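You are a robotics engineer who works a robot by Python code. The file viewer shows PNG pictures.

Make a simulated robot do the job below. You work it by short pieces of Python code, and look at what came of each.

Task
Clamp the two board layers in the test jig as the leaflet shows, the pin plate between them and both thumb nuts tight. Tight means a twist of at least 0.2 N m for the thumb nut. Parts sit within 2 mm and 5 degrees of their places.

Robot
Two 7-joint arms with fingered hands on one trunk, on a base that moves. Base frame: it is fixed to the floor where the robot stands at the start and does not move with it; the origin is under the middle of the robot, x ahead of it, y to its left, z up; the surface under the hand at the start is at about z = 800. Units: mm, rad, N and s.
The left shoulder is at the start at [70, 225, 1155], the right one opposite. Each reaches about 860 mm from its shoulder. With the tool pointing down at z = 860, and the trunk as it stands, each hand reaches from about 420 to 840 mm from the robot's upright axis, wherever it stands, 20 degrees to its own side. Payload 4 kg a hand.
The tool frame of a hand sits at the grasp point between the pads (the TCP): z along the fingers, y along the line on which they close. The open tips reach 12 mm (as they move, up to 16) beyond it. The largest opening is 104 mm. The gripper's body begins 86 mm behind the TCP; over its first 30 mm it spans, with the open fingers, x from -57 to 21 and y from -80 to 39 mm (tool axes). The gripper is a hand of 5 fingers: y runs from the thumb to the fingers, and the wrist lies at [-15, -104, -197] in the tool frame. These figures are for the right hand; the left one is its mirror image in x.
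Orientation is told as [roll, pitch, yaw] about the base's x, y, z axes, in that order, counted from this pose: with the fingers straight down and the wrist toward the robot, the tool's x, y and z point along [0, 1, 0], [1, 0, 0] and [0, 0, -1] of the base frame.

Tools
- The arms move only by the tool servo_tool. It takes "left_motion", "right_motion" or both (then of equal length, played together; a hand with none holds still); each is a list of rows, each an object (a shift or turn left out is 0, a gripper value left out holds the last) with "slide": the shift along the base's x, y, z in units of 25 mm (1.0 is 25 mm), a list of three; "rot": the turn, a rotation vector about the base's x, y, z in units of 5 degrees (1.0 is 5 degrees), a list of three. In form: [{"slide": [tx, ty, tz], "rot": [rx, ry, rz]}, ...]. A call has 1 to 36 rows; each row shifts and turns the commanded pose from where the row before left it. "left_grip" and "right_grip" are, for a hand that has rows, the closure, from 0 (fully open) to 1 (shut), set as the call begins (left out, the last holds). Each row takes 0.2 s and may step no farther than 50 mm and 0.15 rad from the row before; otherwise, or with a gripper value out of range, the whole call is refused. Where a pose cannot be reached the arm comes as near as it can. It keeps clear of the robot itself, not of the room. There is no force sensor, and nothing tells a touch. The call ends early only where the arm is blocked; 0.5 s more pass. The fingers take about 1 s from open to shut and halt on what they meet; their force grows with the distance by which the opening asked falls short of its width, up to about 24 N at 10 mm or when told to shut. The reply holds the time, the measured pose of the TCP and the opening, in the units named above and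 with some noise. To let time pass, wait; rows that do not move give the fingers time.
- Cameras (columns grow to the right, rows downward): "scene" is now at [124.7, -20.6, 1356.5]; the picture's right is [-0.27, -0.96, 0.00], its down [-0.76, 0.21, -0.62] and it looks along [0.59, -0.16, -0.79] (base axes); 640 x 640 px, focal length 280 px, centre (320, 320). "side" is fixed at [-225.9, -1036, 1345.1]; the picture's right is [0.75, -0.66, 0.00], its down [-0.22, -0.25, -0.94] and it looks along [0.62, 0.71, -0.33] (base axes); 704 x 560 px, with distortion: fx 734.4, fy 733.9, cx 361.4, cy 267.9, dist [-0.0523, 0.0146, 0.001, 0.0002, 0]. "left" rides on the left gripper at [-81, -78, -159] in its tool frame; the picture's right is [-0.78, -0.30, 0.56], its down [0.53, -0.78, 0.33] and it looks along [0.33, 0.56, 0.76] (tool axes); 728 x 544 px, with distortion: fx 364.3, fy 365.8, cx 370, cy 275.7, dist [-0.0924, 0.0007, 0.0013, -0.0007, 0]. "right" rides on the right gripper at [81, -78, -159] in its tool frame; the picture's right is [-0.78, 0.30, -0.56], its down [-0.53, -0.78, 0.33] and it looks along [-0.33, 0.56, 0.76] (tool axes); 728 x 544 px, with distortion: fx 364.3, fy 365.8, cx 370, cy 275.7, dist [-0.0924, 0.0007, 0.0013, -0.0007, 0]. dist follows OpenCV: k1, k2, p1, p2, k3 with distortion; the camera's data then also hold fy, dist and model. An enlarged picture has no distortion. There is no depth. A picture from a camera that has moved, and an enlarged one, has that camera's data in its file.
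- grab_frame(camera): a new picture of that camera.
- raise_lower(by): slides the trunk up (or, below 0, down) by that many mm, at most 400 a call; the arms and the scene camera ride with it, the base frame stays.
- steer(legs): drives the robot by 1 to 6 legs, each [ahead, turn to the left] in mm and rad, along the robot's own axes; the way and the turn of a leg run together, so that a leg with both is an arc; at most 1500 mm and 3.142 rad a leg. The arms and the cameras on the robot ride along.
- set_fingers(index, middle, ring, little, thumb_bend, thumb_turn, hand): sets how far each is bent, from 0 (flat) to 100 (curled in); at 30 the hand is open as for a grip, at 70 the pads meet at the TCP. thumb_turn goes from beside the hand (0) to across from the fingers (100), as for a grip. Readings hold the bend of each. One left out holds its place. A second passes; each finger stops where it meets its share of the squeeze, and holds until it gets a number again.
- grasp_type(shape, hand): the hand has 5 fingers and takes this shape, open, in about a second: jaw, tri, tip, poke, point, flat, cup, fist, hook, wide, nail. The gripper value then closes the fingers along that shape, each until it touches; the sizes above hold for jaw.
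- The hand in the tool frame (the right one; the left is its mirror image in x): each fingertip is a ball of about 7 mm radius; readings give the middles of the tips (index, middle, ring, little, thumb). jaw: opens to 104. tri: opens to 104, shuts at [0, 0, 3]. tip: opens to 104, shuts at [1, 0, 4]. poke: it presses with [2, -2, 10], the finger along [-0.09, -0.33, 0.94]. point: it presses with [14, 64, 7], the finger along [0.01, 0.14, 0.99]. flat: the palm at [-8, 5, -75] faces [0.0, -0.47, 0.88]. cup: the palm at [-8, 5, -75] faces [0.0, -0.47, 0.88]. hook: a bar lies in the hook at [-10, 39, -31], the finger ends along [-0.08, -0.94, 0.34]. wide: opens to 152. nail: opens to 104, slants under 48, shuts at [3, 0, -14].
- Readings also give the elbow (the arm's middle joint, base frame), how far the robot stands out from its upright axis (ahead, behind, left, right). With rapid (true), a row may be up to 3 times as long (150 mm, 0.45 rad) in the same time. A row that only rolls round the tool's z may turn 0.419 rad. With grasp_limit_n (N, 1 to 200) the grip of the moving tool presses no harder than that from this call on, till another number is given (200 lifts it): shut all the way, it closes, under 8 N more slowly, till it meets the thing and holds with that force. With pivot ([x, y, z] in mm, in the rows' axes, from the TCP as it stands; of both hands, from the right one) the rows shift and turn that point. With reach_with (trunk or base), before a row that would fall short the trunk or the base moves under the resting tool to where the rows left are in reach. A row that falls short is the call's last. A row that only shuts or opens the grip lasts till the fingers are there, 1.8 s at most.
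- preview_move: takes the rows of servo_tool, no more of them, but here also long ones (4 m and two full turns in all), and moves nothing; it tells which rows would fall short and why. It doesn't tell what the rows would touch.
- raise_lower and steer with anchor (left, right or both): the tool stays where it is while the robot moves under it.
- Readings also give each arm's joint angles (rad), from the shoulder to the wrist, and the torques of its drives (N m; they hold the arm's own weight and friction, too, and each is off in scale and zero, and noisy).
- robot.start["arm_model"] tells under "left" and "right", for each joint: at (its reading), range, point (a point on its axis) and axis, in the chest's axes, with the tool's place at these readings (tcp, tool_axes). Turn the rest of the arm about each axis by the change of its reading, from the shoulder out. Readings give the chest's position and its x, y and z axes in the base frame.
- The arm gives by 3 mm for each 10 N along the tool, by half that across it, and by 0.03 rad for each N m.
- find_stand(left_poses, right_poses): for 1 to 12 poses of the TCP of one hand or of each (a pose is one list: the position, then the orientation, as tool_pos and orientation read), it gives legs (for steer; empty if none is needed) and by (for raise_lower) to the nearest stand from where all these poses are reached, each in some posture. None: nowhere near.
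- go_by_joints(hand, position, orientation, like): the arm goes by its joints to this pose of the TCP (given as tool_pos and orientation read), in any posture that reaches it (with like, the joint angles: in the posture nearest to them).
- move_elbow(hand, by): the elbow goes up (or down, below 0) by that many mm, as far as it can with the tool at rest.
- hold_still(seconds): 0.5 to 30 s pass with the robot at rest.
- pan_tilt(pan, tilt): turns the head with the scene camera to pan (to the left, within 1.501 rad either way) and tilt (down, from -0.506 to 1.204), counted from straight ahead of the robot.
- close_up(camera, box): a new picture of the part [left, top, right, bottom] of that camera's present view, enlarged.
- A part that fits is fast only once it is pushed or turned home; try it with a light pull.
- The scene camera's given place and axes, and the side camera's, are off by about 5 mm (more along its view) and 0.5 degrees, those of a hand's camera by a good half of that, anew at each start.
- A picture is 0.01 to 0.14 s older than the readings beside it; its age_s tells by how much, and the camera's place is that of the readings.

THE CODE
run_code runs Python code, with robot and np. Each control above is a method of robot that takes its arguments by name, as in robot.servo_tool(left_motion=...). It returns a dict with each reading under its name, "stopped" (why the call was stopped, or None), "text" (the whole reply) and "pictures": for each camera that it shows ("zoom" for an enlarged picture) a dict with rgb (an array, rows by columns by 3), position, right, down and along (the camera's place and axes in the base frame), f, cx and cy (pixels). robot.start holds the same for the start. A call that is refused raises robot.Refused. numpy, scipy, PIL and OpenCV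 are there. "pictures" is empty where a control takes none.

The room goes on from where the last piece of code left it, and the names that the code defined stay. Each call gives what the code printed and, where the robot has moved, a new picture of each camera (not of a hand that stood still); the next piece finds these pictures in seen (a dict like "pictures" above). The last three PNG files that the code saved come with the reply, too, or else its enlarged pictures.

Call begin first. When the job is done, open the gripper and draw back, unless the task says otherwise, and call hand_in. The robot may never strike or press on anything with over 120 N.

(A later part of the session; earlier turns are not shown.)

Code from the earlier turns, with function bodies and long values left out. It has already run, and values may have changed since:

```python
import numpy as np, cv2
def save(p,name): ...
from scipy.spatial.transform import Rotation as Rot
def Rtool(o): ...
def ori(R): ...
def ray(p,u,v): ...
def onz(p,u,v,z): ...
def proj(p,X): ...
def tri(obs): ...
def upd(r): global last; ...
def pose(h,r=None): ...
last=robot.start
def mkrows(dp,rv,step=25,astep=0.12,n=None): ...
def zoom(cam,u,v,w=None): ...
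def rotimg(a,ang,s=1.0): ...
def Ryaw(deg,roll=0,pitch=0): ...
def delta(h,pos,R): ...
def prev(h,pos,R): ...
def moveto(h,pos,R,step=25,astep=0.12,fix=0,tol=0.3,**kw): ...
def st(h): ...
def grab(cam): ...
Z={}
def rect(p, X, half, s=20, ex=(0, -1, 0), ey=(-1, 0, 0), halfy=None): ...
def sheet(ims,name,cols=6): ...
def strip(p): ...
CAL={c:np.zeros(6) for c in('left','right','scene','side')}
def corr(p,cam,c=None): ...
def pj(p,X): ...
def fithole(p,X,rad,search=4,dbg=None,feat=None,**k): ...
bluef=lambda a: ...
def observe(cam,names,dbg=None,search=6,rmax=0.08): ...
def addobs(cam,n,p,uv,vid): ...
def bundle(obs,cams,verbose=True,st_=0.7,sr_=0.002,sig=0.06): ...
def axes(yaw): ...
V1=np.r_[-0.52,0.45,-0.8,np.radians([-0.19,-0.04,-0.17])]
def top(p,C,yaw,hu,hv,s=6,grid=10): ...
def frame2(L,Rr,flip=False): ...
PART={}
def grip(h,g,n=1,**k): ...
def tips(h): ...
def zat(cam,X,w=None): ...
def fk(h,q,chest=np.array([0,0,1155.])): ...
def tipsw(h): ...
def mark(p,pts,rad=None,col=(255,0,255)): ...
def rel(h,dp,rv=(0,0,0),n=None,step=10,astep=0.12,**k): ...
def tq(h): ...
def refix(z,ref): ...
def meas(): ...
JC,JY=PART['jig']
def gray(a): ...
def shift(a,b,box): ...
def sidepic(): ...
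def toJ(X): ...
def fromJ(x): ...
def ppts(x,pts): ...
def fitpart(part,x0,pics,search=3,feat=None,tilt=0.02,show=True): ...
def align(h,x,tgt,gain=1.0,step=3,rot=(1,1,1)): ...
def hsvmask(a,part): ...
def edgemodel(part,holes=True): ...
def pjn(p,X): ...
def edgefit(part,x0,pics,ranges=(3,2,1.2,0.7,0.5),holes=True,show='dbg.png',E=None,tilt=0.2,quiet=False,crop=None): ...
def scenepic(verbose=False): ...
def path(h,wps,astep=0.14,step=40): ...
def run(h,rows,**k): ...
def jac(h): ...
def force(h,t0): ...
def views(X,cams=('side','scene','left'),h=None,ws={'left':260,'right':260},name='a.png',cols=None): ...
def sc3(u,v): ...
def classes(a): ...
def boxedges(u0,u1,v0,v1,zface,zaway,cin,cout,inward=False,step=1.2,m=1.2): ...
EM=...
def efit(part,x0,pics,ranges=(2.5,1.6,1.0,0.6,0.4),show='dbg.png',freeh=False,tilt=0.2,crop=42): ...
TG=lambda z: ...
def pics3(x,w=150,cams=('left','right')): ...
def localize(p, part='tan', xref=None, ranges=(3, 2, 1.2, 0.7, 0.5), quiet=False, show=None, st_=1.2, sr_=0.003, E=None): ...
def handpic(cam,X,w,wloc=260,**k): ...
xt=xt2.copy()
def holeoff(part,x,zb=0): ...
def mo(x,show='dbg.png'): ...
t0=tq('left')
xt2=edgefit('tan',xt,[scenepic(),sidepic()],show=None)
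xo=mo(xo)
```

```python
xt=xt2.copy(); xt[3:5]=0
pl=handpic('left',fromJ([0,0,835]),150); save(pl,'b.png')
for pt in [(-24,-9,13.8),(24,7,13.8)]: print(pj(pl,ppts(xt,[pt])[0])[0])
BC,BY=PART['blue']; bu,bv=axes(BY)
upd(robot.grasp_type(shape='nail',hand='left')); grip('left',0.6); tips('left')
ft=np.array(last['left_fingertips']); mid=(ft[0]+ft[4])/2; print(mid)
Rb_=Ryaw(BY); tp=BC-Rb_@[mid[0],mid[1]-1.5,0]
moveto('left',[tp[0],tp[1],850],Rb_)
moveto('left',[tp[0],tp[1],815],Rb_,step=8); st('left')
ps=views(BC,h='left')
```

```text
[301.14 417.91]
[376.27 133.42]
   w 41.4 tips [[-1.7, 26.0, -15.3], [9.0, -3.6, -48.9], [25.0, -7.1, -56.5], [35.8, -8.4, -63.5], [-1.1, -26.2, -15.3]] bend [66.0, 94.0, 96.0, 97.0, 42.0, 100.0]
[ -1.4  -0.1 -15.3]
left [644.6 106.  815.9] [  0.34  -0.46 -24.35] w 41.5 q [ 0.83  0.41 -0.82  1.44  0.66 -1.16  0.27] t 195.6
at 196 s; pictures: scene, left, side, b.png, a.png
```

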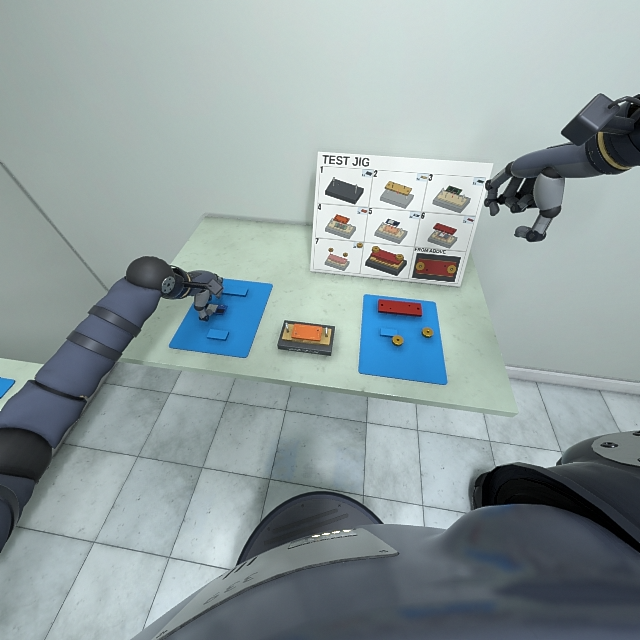

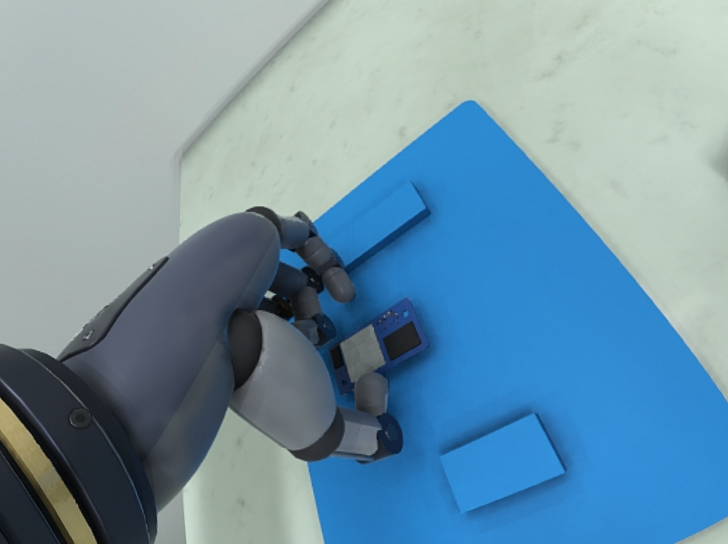

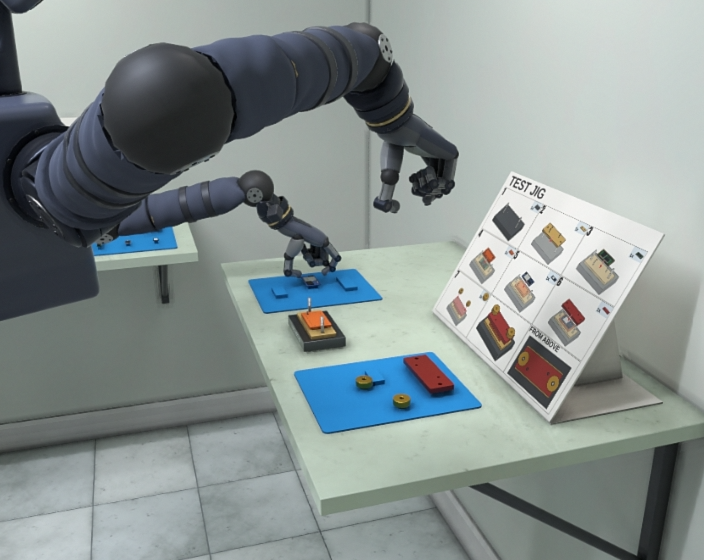

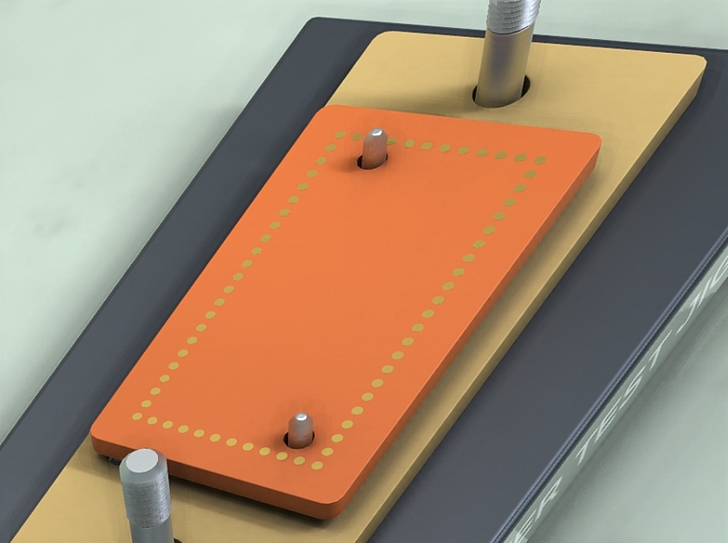

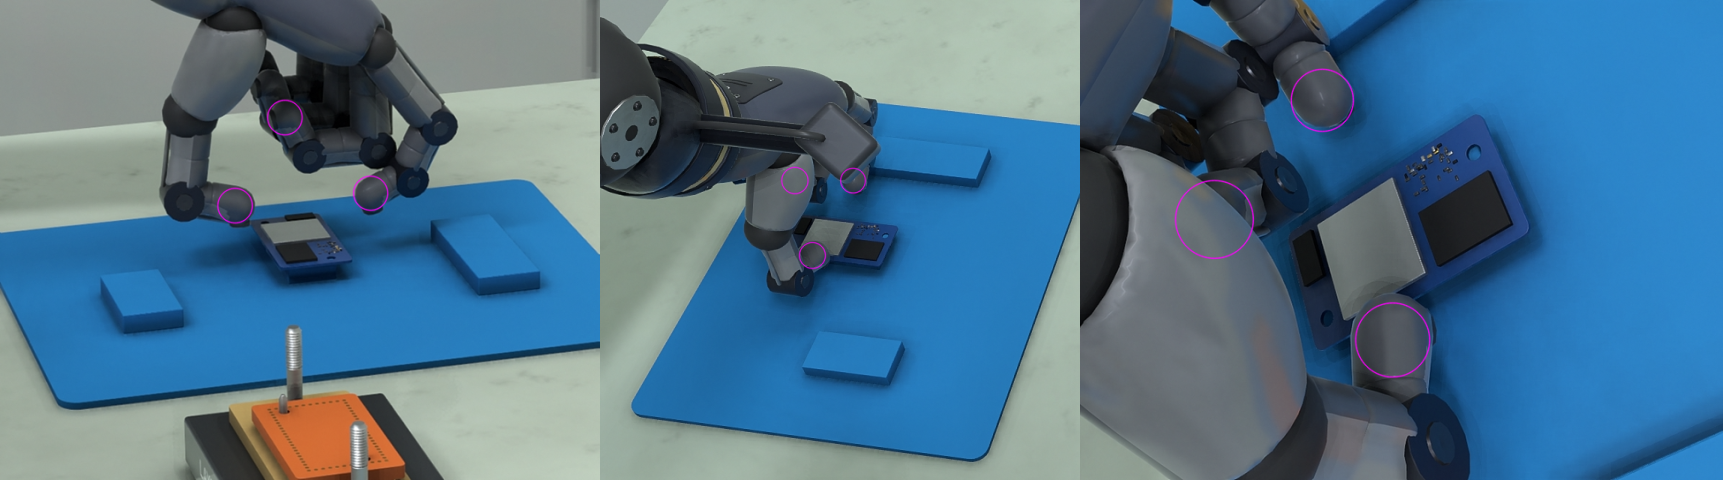

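```python
p,R=pose('left'); t0=tq('left')
rel('left',-1.0*bv+[0,0,804.3-p[2]],rv=Rot.from_matrix(Rb_@R.T).as_rotvec()*0.7,step=3); upd(robot.hold_still(seconds=0.5)); st('left'); tips('left'); print(force('left',t0),tipsw('left')[[0,4]])
ps=views(BC,cams=('side','left'),h='left',ws={'side':60,'left':200})
```

```text
left [643.8 107.4 804.4] [  0.17   0.   -23.78] w 41.5 q [ 0.82  0.41 -0.83  1.42  0.65 -1.15  0.28] t 197.1
   w 41.5 tips [[-1.1, 27.9, -13.9], [8.7, -4.7, -46.8], [25.4, -6.7, -54.7], [37.2, -7.5, -62.8], [-0.8, -28.5, -14.8]] bend [63.0, 93.0, 95.0, 96.0, 42.0, 100.0]
[ 0.98 -0.81 -1.4 ] [[668.87  95.11 818.3 ]
 [617.38 118.12 819.2 ]]
at 197 s; pictures: scene, left, side, a.png
```

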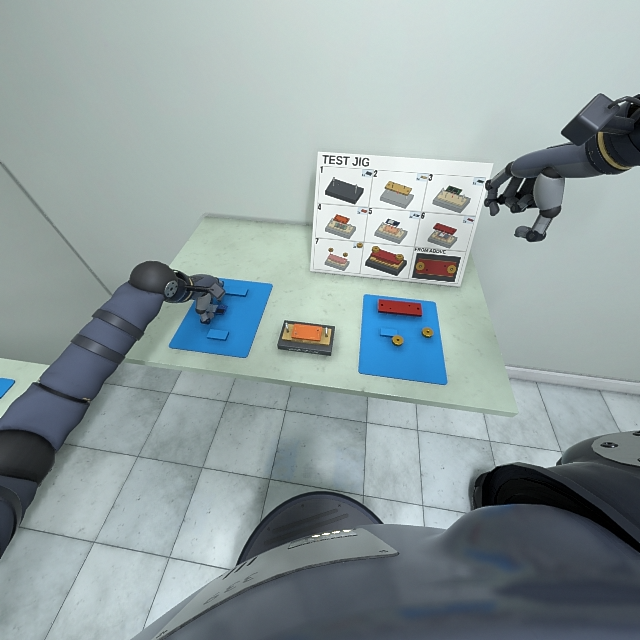

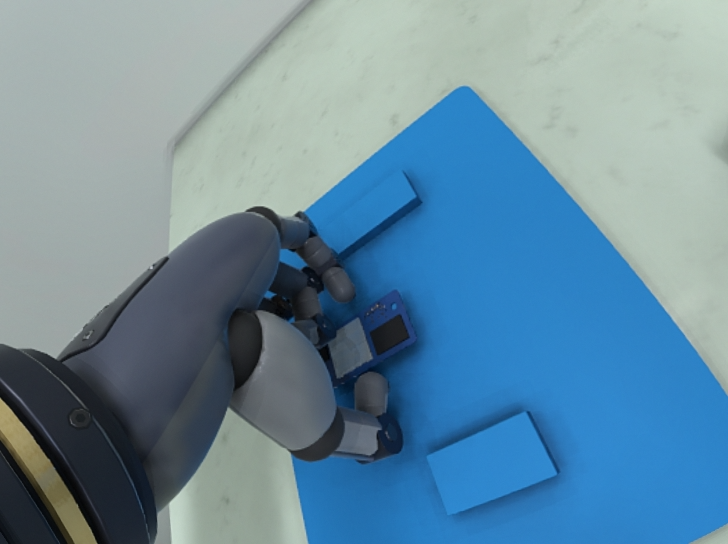

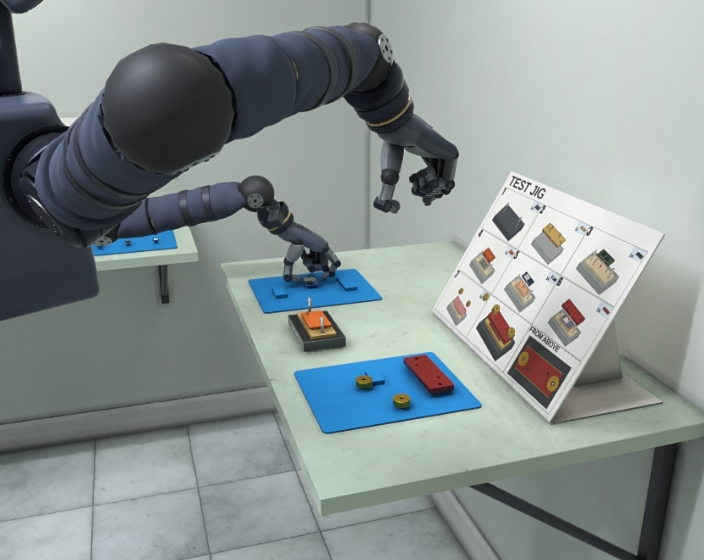

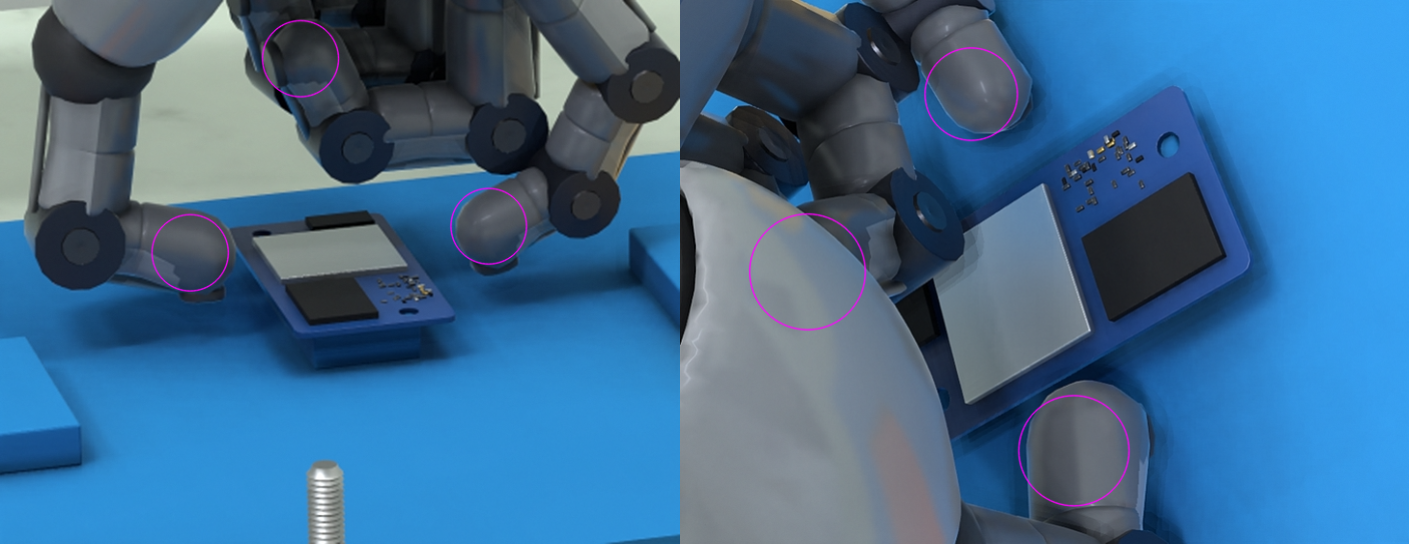

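```python
rel('left',[0,0,-1.0]); grip('left',0.69,grasp_limit_n=5); upd(robot.hold_still(seconds=0.5)); st('left'); tips('left'); print(tipsw('left')[[0,4]])
ps=views(BC,cams=('side','left'),ws={'side':60,'left':200})
```

```text
left [643.5 107.4 804.6] [  0.17   0.   -23.78] w 32.4 q [ 0.82  0.41 -0.83  1.42  0.65 -1.15  0.28] t 199.4
   w 32.4 tips [[-1.7, 23.4, -14.0], [8.7, -4.7, -46.8], [25.5, -6.8, -55.7], [37.2, -7.5, -62.8], [-1.8, -23.8, -14.4]] bend [69.0, 93.0, 95.0, 96.0, 50.0, 100.0]
[[664.21  96.37 818.59]
 [620.98 115.31 818.99]]
at 199 s; pictures: scene, left, side, a.png
```

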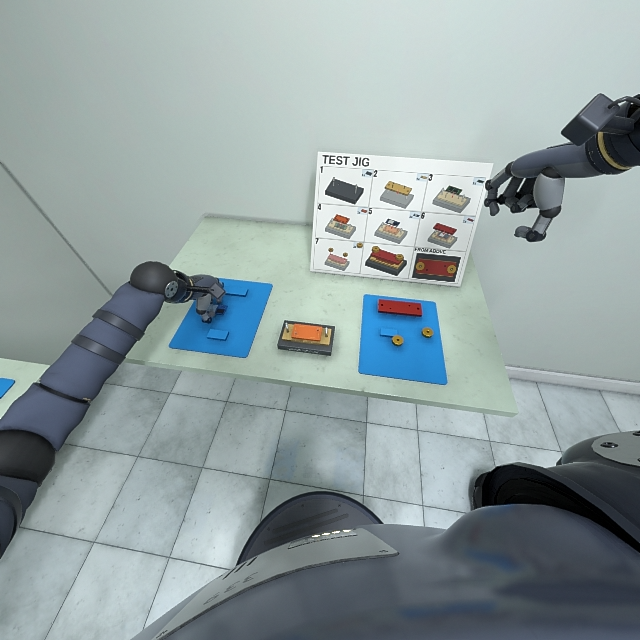

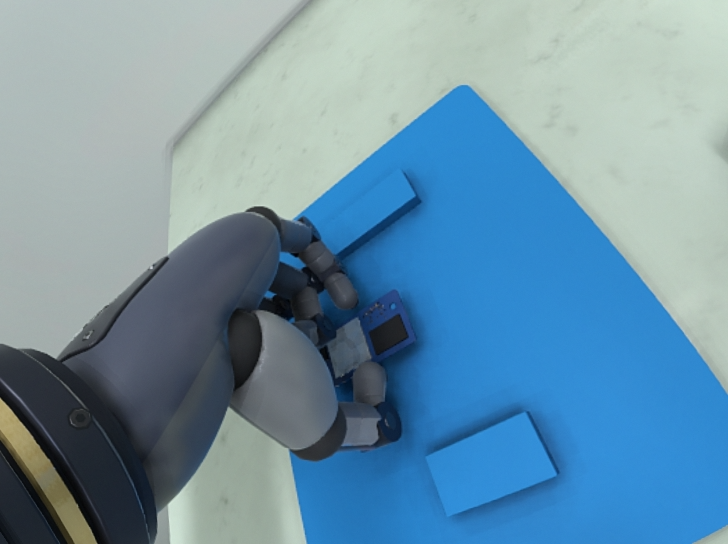

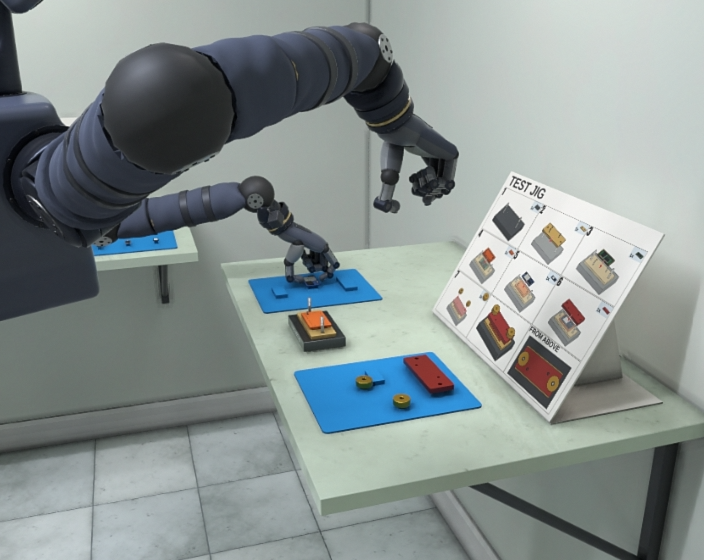

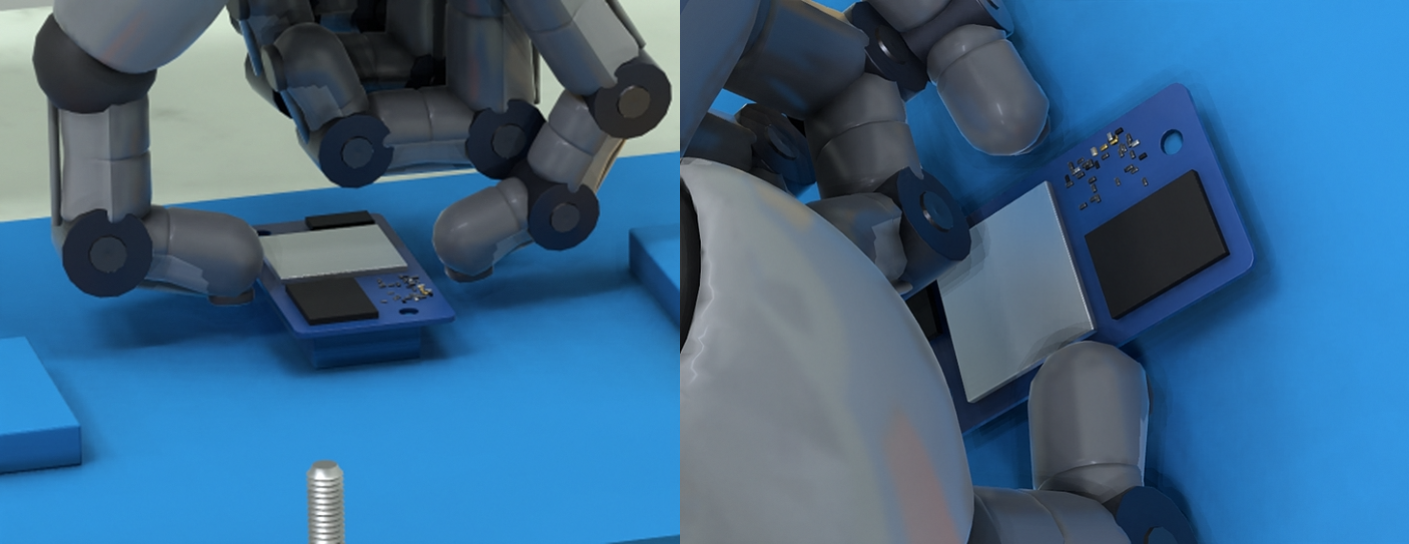

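```python
rel('left',[0,0,-1.3],n=2); upd(robot.hold_still(seconds=0.5)); st('left'); print(tipsw('left')[[0,4]])
p=zat('side',BC,60)
im=mark(p,[BC+2*bu+15*bv,BC+2*bu-15*bv,BC+2*bu+15*bv-[0,0,1.4],BC+2*bu-15*bv-[0,0,1.4]],0.15)
save(cv2.resize(im[150:400,130:560],None,fx=2.5,fy=2.5,interpolation=cv2.INTER_CUBIC),'a.png')
```

```text
left [643.4 106.9 802.6] [  0.17   0.   -23.78] w 32.4 q [ 0.81  0.41 -0.83  1.42  0.65 -1.14  0.28] t 200.4
[[664.11  95.87 816.59]
 [620.88 114.81 816.99]]
at 200 s; pictures: scene, side, a.png
```

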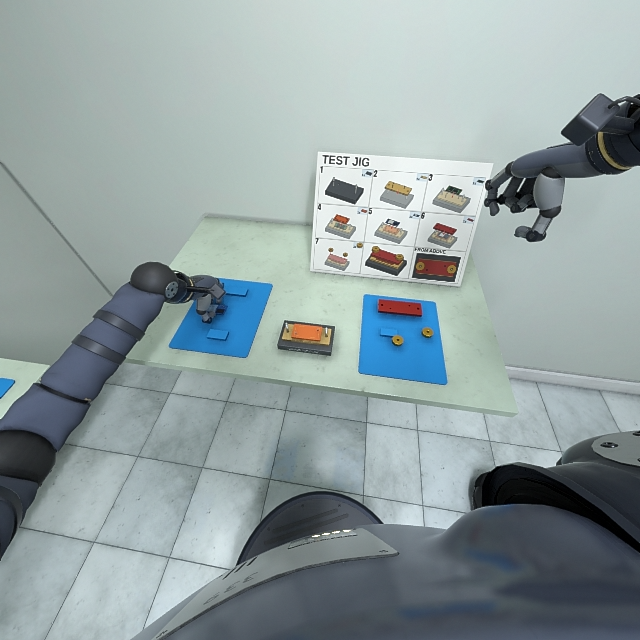

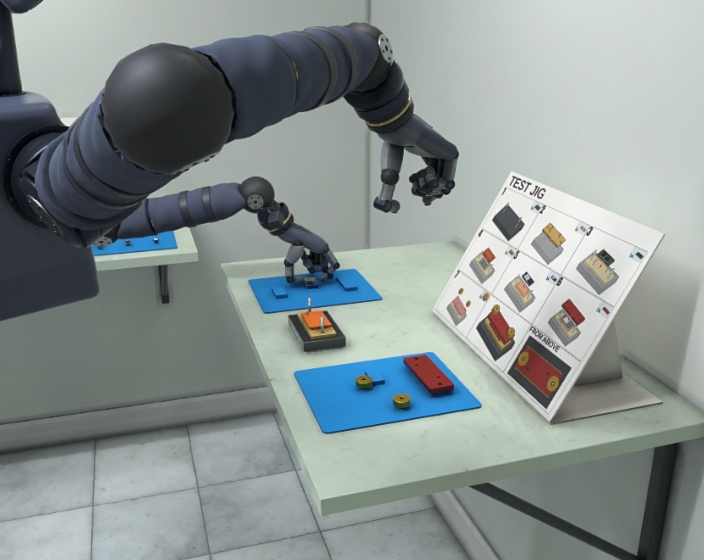

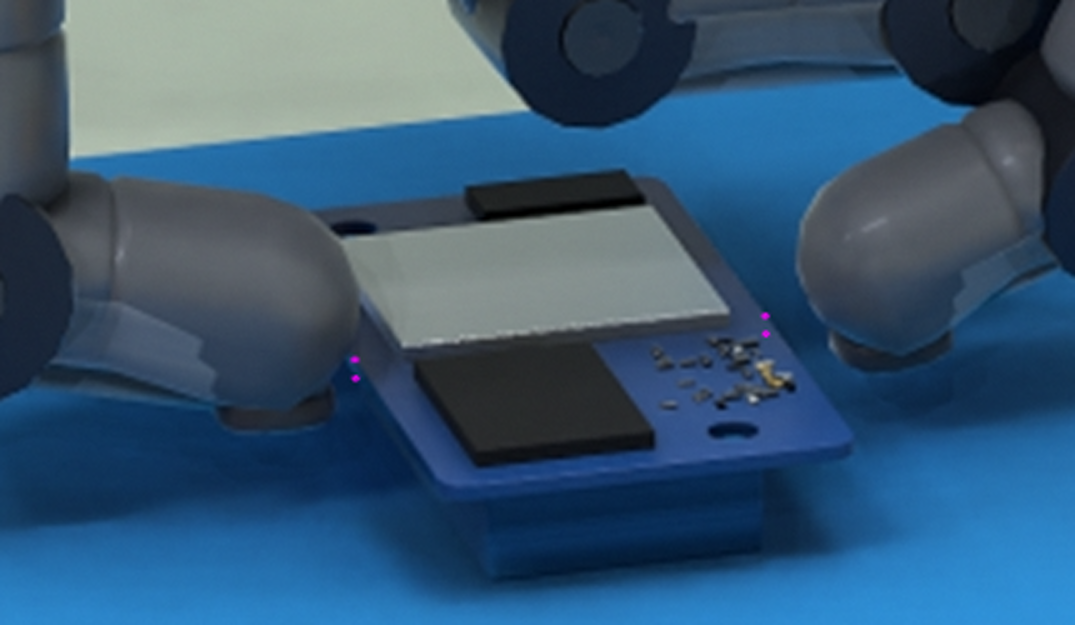

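```python
grip('left',1.0,grasp_limit_n=5); upd(robot.hold_still(seconds=1.0)); st('left'); tips('left')
p1=zat('side',BC,60)
rel('left',[0,0,12],step=4); upd(robot.hold_still(seconds=0.5)); tips('left')
p2=zat('side',BC+[0,0,10],60); save(np.hstack([p1['rgb'],p2['rgb']]),'a.png')
```

```text
left [642.8 106.1 802.6] [  0.17   0.   -23.78] w 24.6 q [ 0.81  0.41 -0.83  1.42  0.65 -1.15  0.28] t 202.5
   w 24.6 tips [[-2.5, 19.6, -14.3], [8.6, -3.7, -57.3], [25.3, -5.7, -64.0], [37.0, -5.7, -68.6], [-2.3, -21.2, -15.5]] bend [71.0, 100.0, 100.0, 100.0, 50.0, 100.0]
   w 24.5 tips [[-2.5, 19.6, -14.3], [8.6, -3.7, -57.3], [25.3, -5.7, -64.0], [37.0, -5.7, -68.6], [-2.3, -21.2, -15.5]] bend [71.0, 100.0, 100.0, 100.0, 50.0, 100.0]
at 204 s; pictures: scene, left, side, a.png
```

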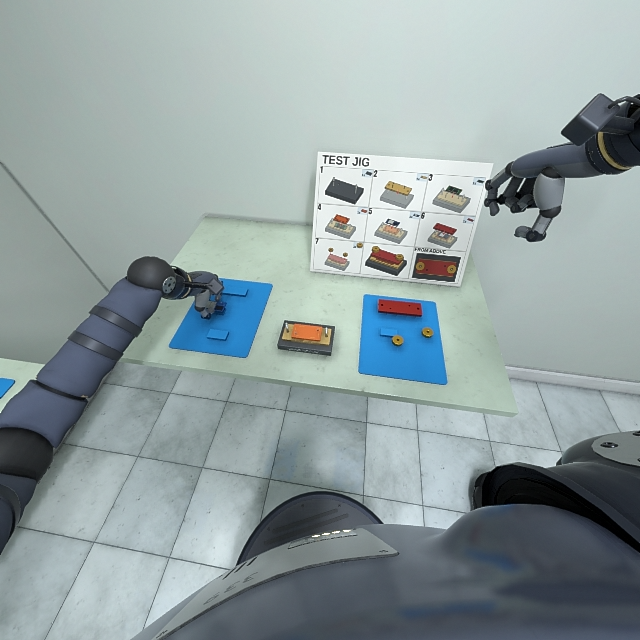

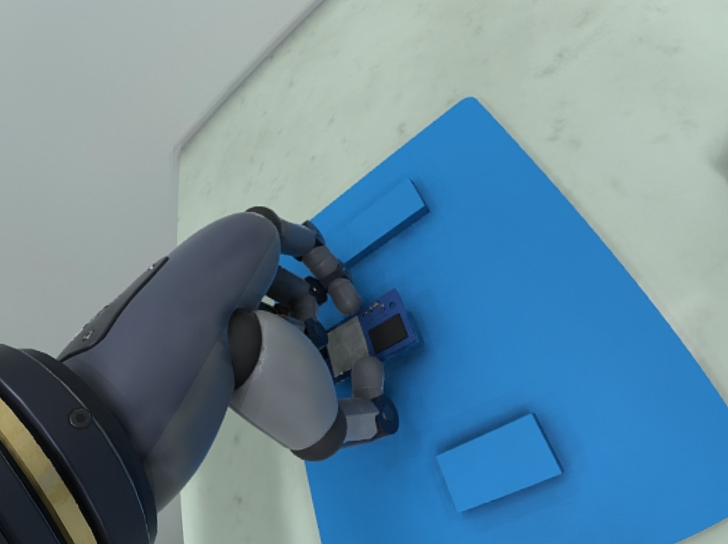

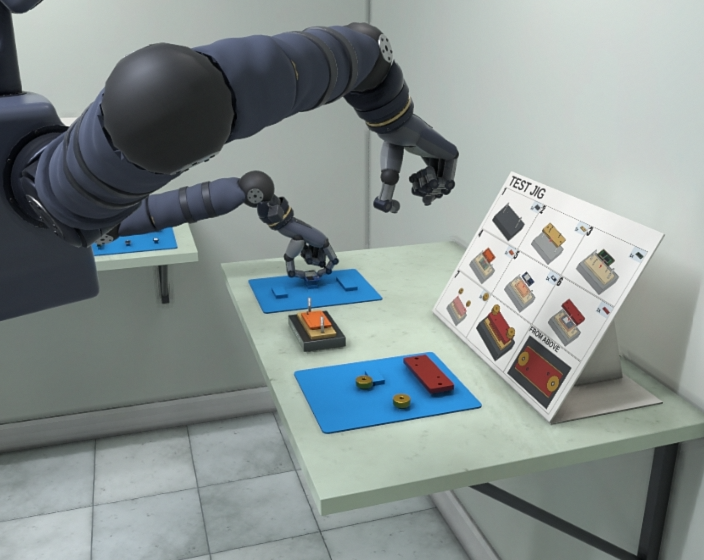

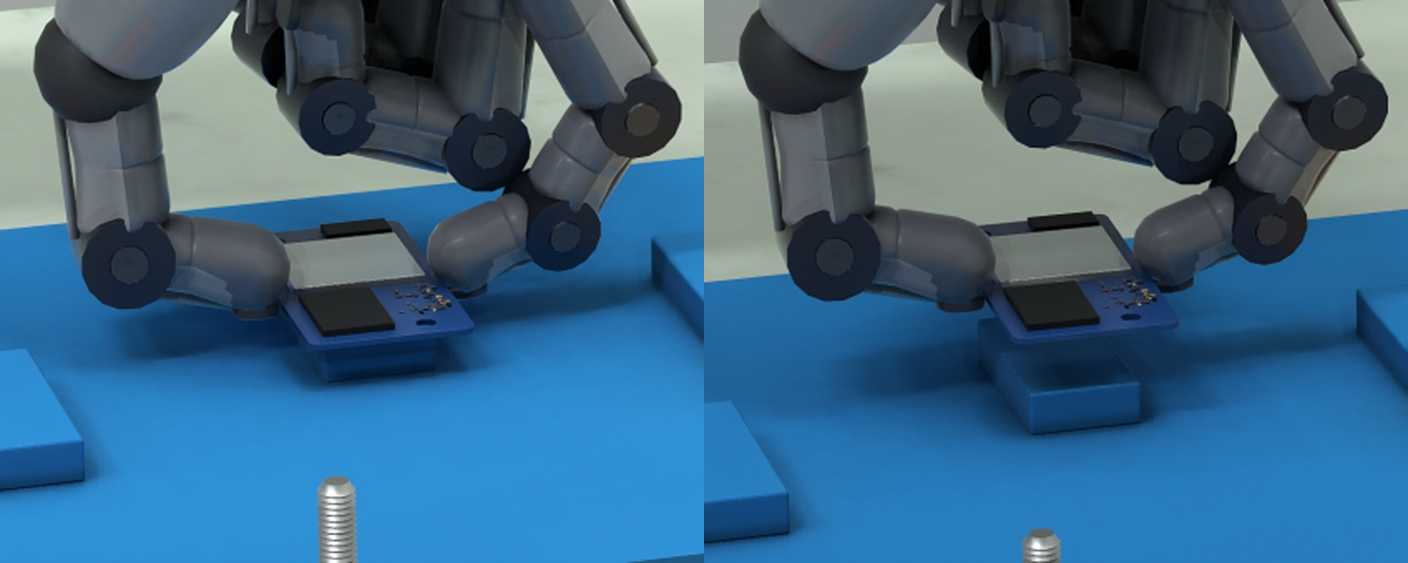

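```python
def circedges(c,r,zf,za,cin,cout,n=14):
    return [dict(p=(c[0]+r*np.cos(a),c[1]+r*np.sin(a)),t=(-np.sin(a),np.cos(a)),n=(-np.cos(a),-np.sin(a)),w=(-np.cos(a),-np.sin(a)),zf=zf,za=za,cin=cin,cout=cout) for a in np.arange(n)*2*np.pi/n]
EM['blue']=(boxedges(-29,29,-15,15,1,0,'blue','notblue',m=2.5)+circedges((-24,-9),1.85,1,0,'blue','notblue')+circedges((24,7),1.85,1,0,'blue','notblue'),[0,-1.2])
rel('left',[0,0,60],step=10)
moveto('left',fromJ([-2,1,875]),Ryaw(JY),step=15); 
rel('left',[0,0,-25],step=5); upd(robot.hold_still(seconds=0.5)); st('left'); tips('left')
p,R=pose('left')
xb=np.r_[toJ(p+R@[-2,-1,-9.5]),0,0,0]
def pb(x): return [scenepic(),sidepic(),handpic('left',fromJ(x[:3]),170)]
xb=efit('blue',xb,pb(xb),ranges=(4,3,2,1.2,.7,.4),freeh=True)
```

```text
left [498.7 -96.9 851.1] [  0.23   0.06 -23.78] w 23.8 q [ 0.81  0.08 -1.08  1.74  0.33 -1.55  0.78] t 211.3
   w 23.8 tips [[-1.9, 18.9, -13.2], [8.6, -3.7, -57.3], [25.4, -5.2, -63.7], [37.0, -5.7, -68.6], [-3.2, -19.6, -15.9]] bend [71.0, 100.0, 100.0, 100.0, 50.0, 100.0]
blue n [78, 91, 91] inl 0.92 pos [ -1.19   1.35 859.07] rot [ 2.96  8.2  -0.22] holes [ -1.79   2.03 862.03] [ -2.06   1.71 856.  ] [ 0.   -0.72]
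at 211 s; pictures: scene, left, side, dbg.png
```

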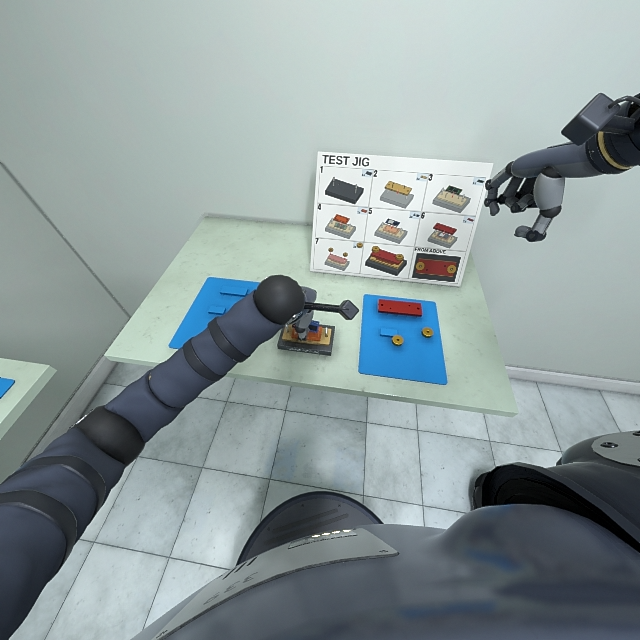

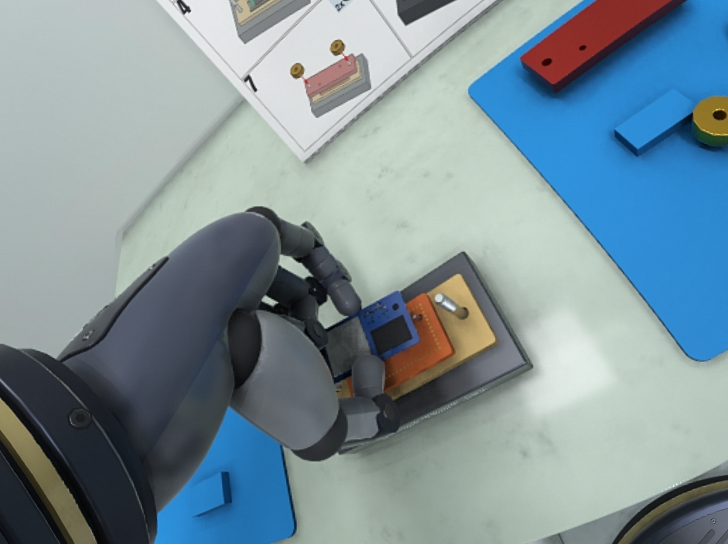

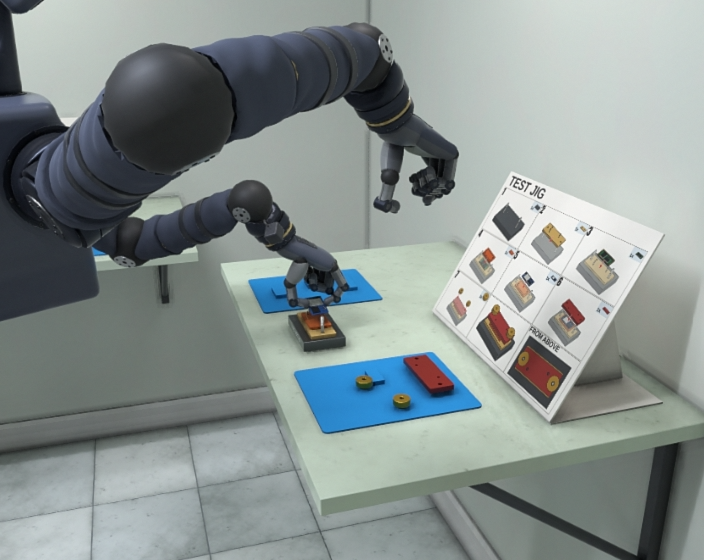

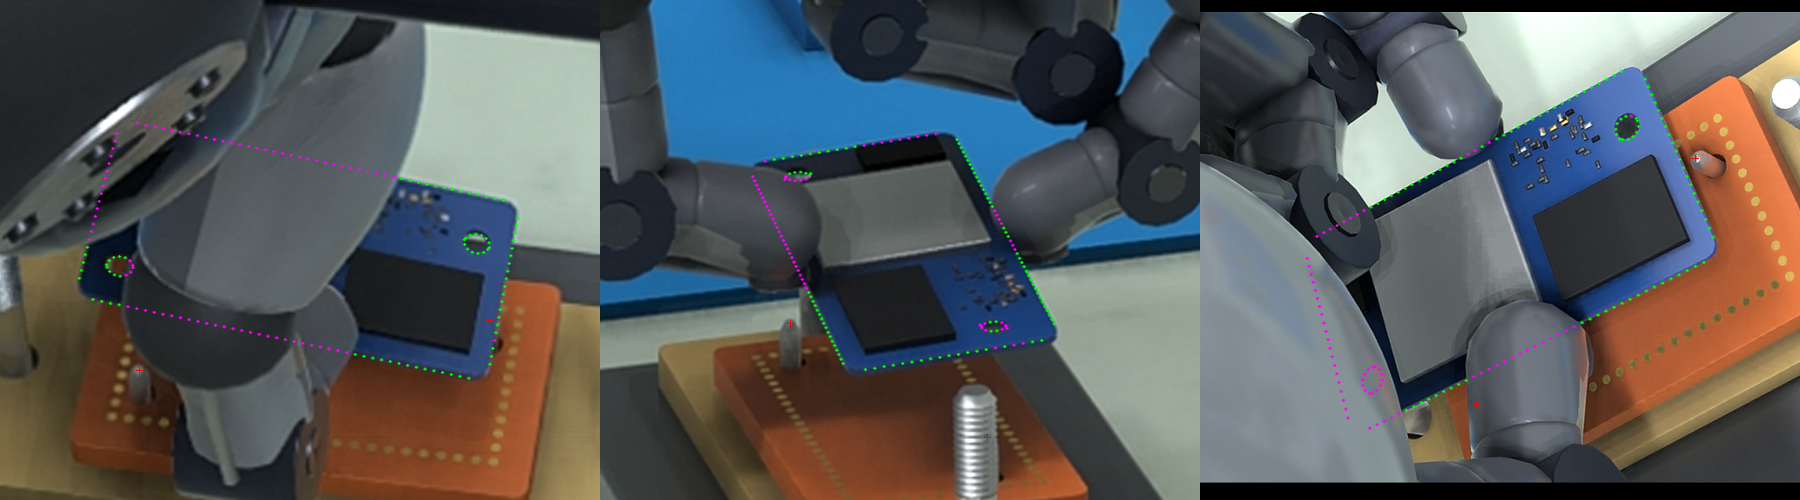

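```python
EM['blue'][1][1]=-0.9
def mb(x,**k):
    x=efit('blue',x,pb(x),ranges=(2.5,1.6,1.0,.6,.4),**k); return x
xb=align('left',xb,TG(851),step=2); st('left'); xb=mb(xb)
upd(robot.hold_still(seconds=2)); xb=mb(xb); tips('left')
```

```text
left [495.  -98.4 844. ] [ -7.91   2.86 -23.55] w 23.8 q [ 0.77  0.1  -1.    1.72  0.43 -1.49  0.77] t 212.8
blue n [70, 68, 93] inl 0.89 pos [  0.19  -0.38 851.61] rot [0.24 0.6  0.47] holes [ -0.52   0.08 851.82] [ -0.55   0.19 851.39] 
blue n [69, 72, 93] inl 0.88 pos [  0.38  -0.79 851.76] rot [1.48 0.79 0.18] holes [ -0.37  -0.21 851.86] [ -0.33  -0.34 851.61] 
   w 23.5 tips [[-2.3, 18.6, -14.3], [8.6, -3.7, -57.3], [25.4, -5.2, -63.7], [37.0, -5.7, -68.6], [-3.2, -19.6, -15.9]] bend [71.0, 100.0, 100.0, 100.0, 50.0, 100.0]
at 215 s; pictures: scene, left, side, dbg.png
```

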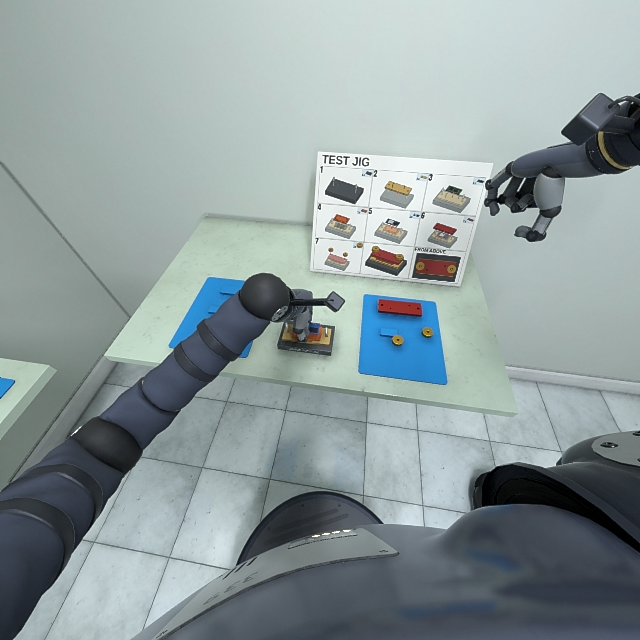

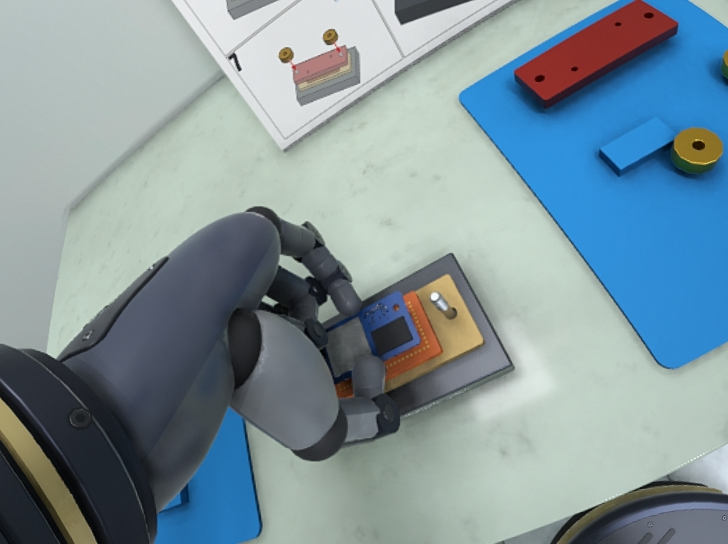

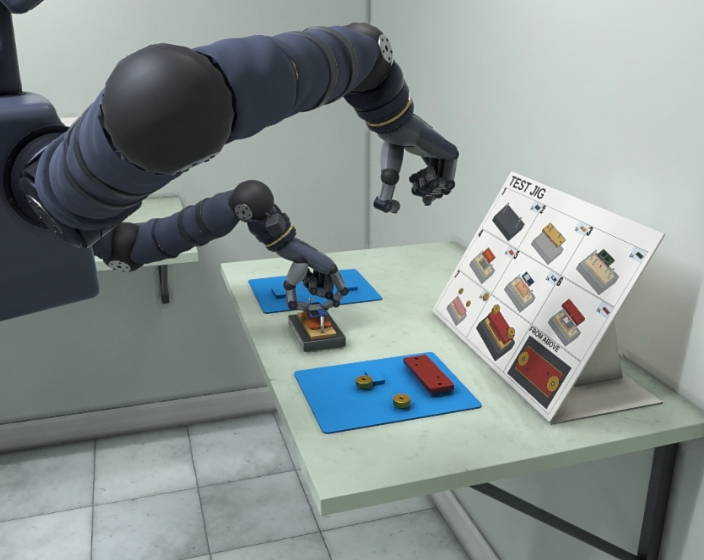

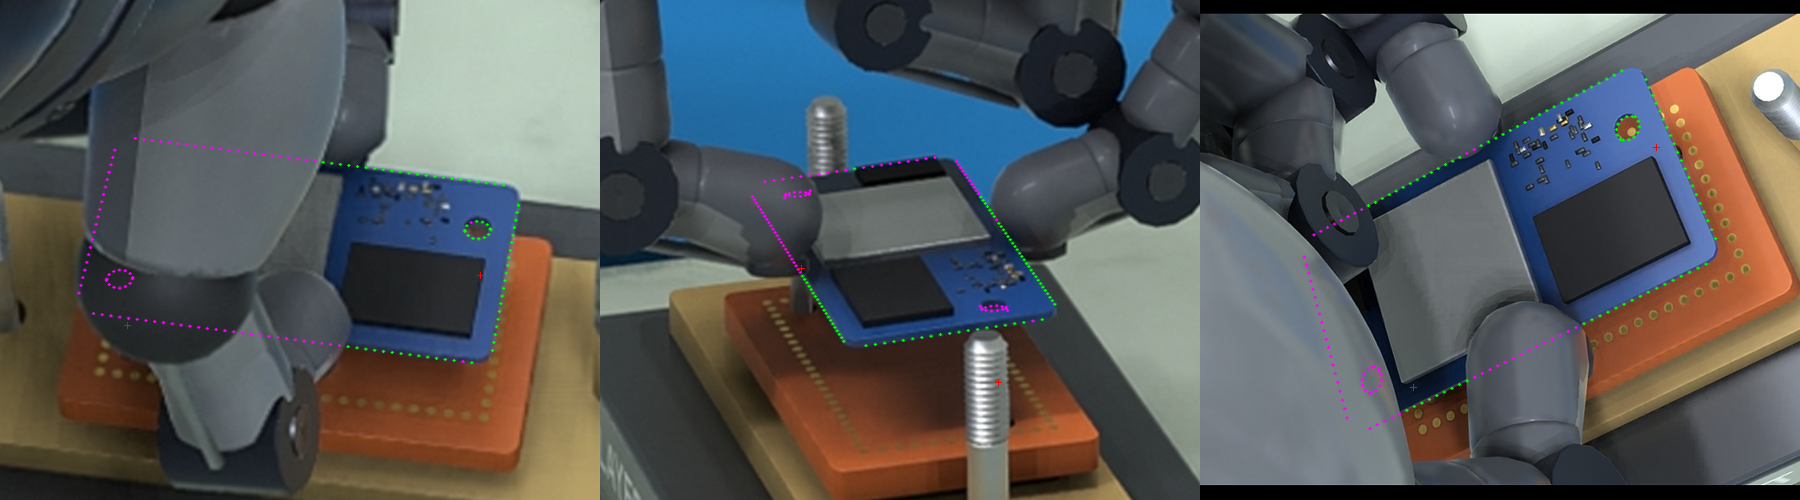

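```python
t0=tq('left')
xb=align('left',xb,TG(845),gain=0.6,step=2); xb=mb(xb)
for k in range(10):
    off=np.linalg.norm(holeoff('blue',xb,-1),axis=1).max()
    if xb[2]<839.6: break
    dz=1.5 if off<0.7 else 0.2
    xb=align('left',xb,TG(xb[2]-dz),gain=0.5,step=1,rot=(0,0.5,0.6)); xb=mb(xb)
    if np.abs(np.degrees(xb[3:5])).max()>3.5: break
```

```text
blue n [69, 72, 94] inl 0.88 pos [ -0.17   0.07 843.32] rot [ 1.04 -0.94 -0.21] holes [ -0.98   0.82 842.76] [ -0.83   0.34 843.84] 
blue n [66, 73, 94] inl 0.88 pos [  1.17  -0.55 842.83] rot [ 1.09 -0.93 -0.23] holes [  0.36   0.21 842.27] [  0.51  -0.28 843.35] 
blue n [69, 68, 95] inl 0.89 pos [  0.43  -0.46 842.57] rot [ 0.72 -0.05  0.4 ] holes [ -0.29   0.03 842.44] [ -0.31   0.08 842.69] 
blue n [67, 74, 97] inl 0.84 pos [  0.6   -0.27 838.89] rot [ 1.27 -1.93 -0.25] holes [ -0.2    0.51 837.88] [ -0.07  -0.01 839.85]
at 219 s; pictures: scene, left, side, dbg.png
```

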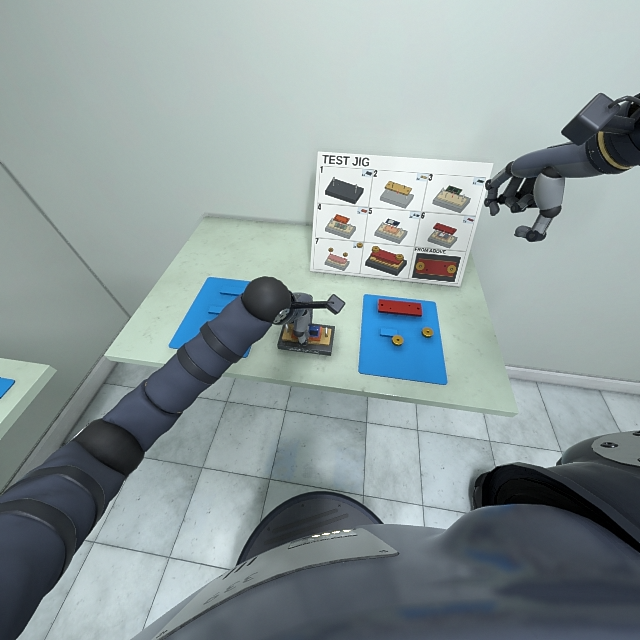

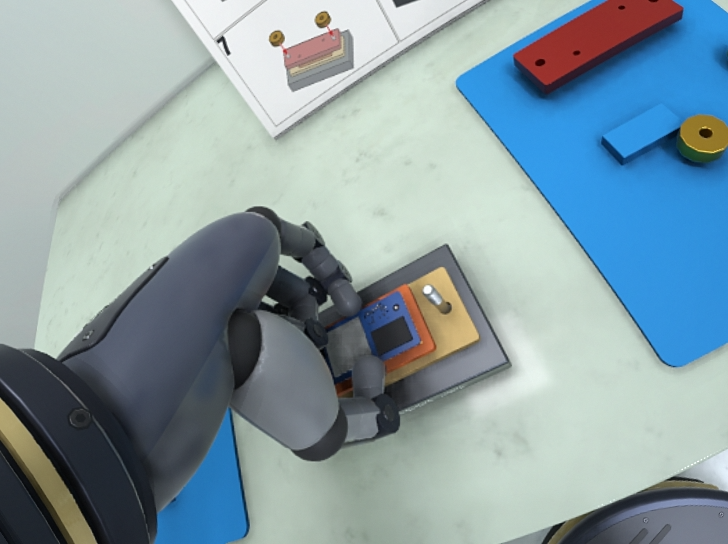

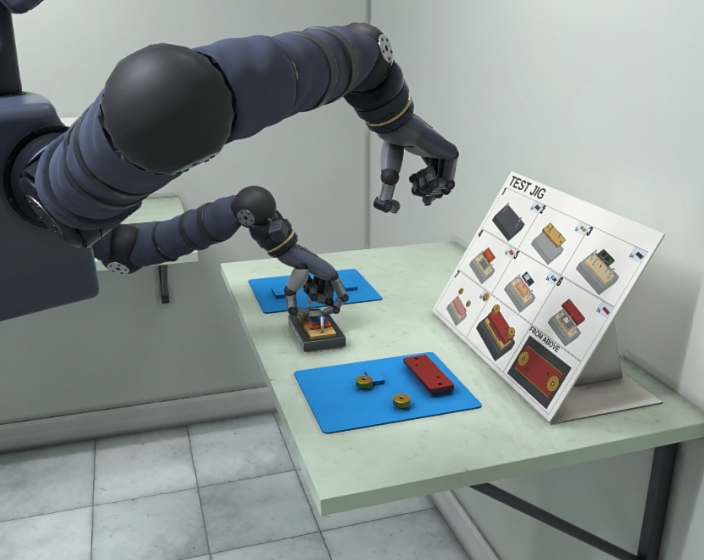

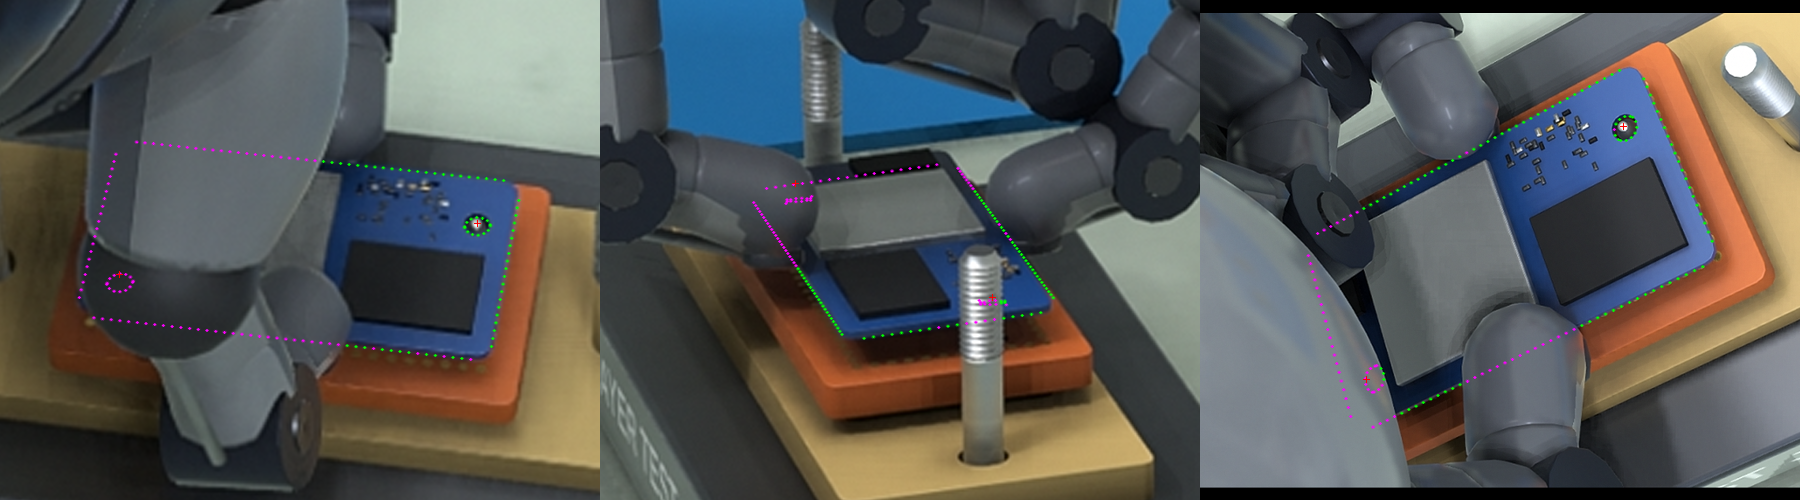

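```python
pbz=corr(Z['blue'],'left',CAL['left']+V1)
ims=[top(pbz,BC+[0,0,h],BY,32,18,s=12,grid=4) for h in (0,1.5)]
save(np.vstack(ims),'a.png')
p=zat('side',fromJ([0,0,840]),50); save(p,'b.png')
```

```text
at 219 s; pictures: a.png, b.png
```

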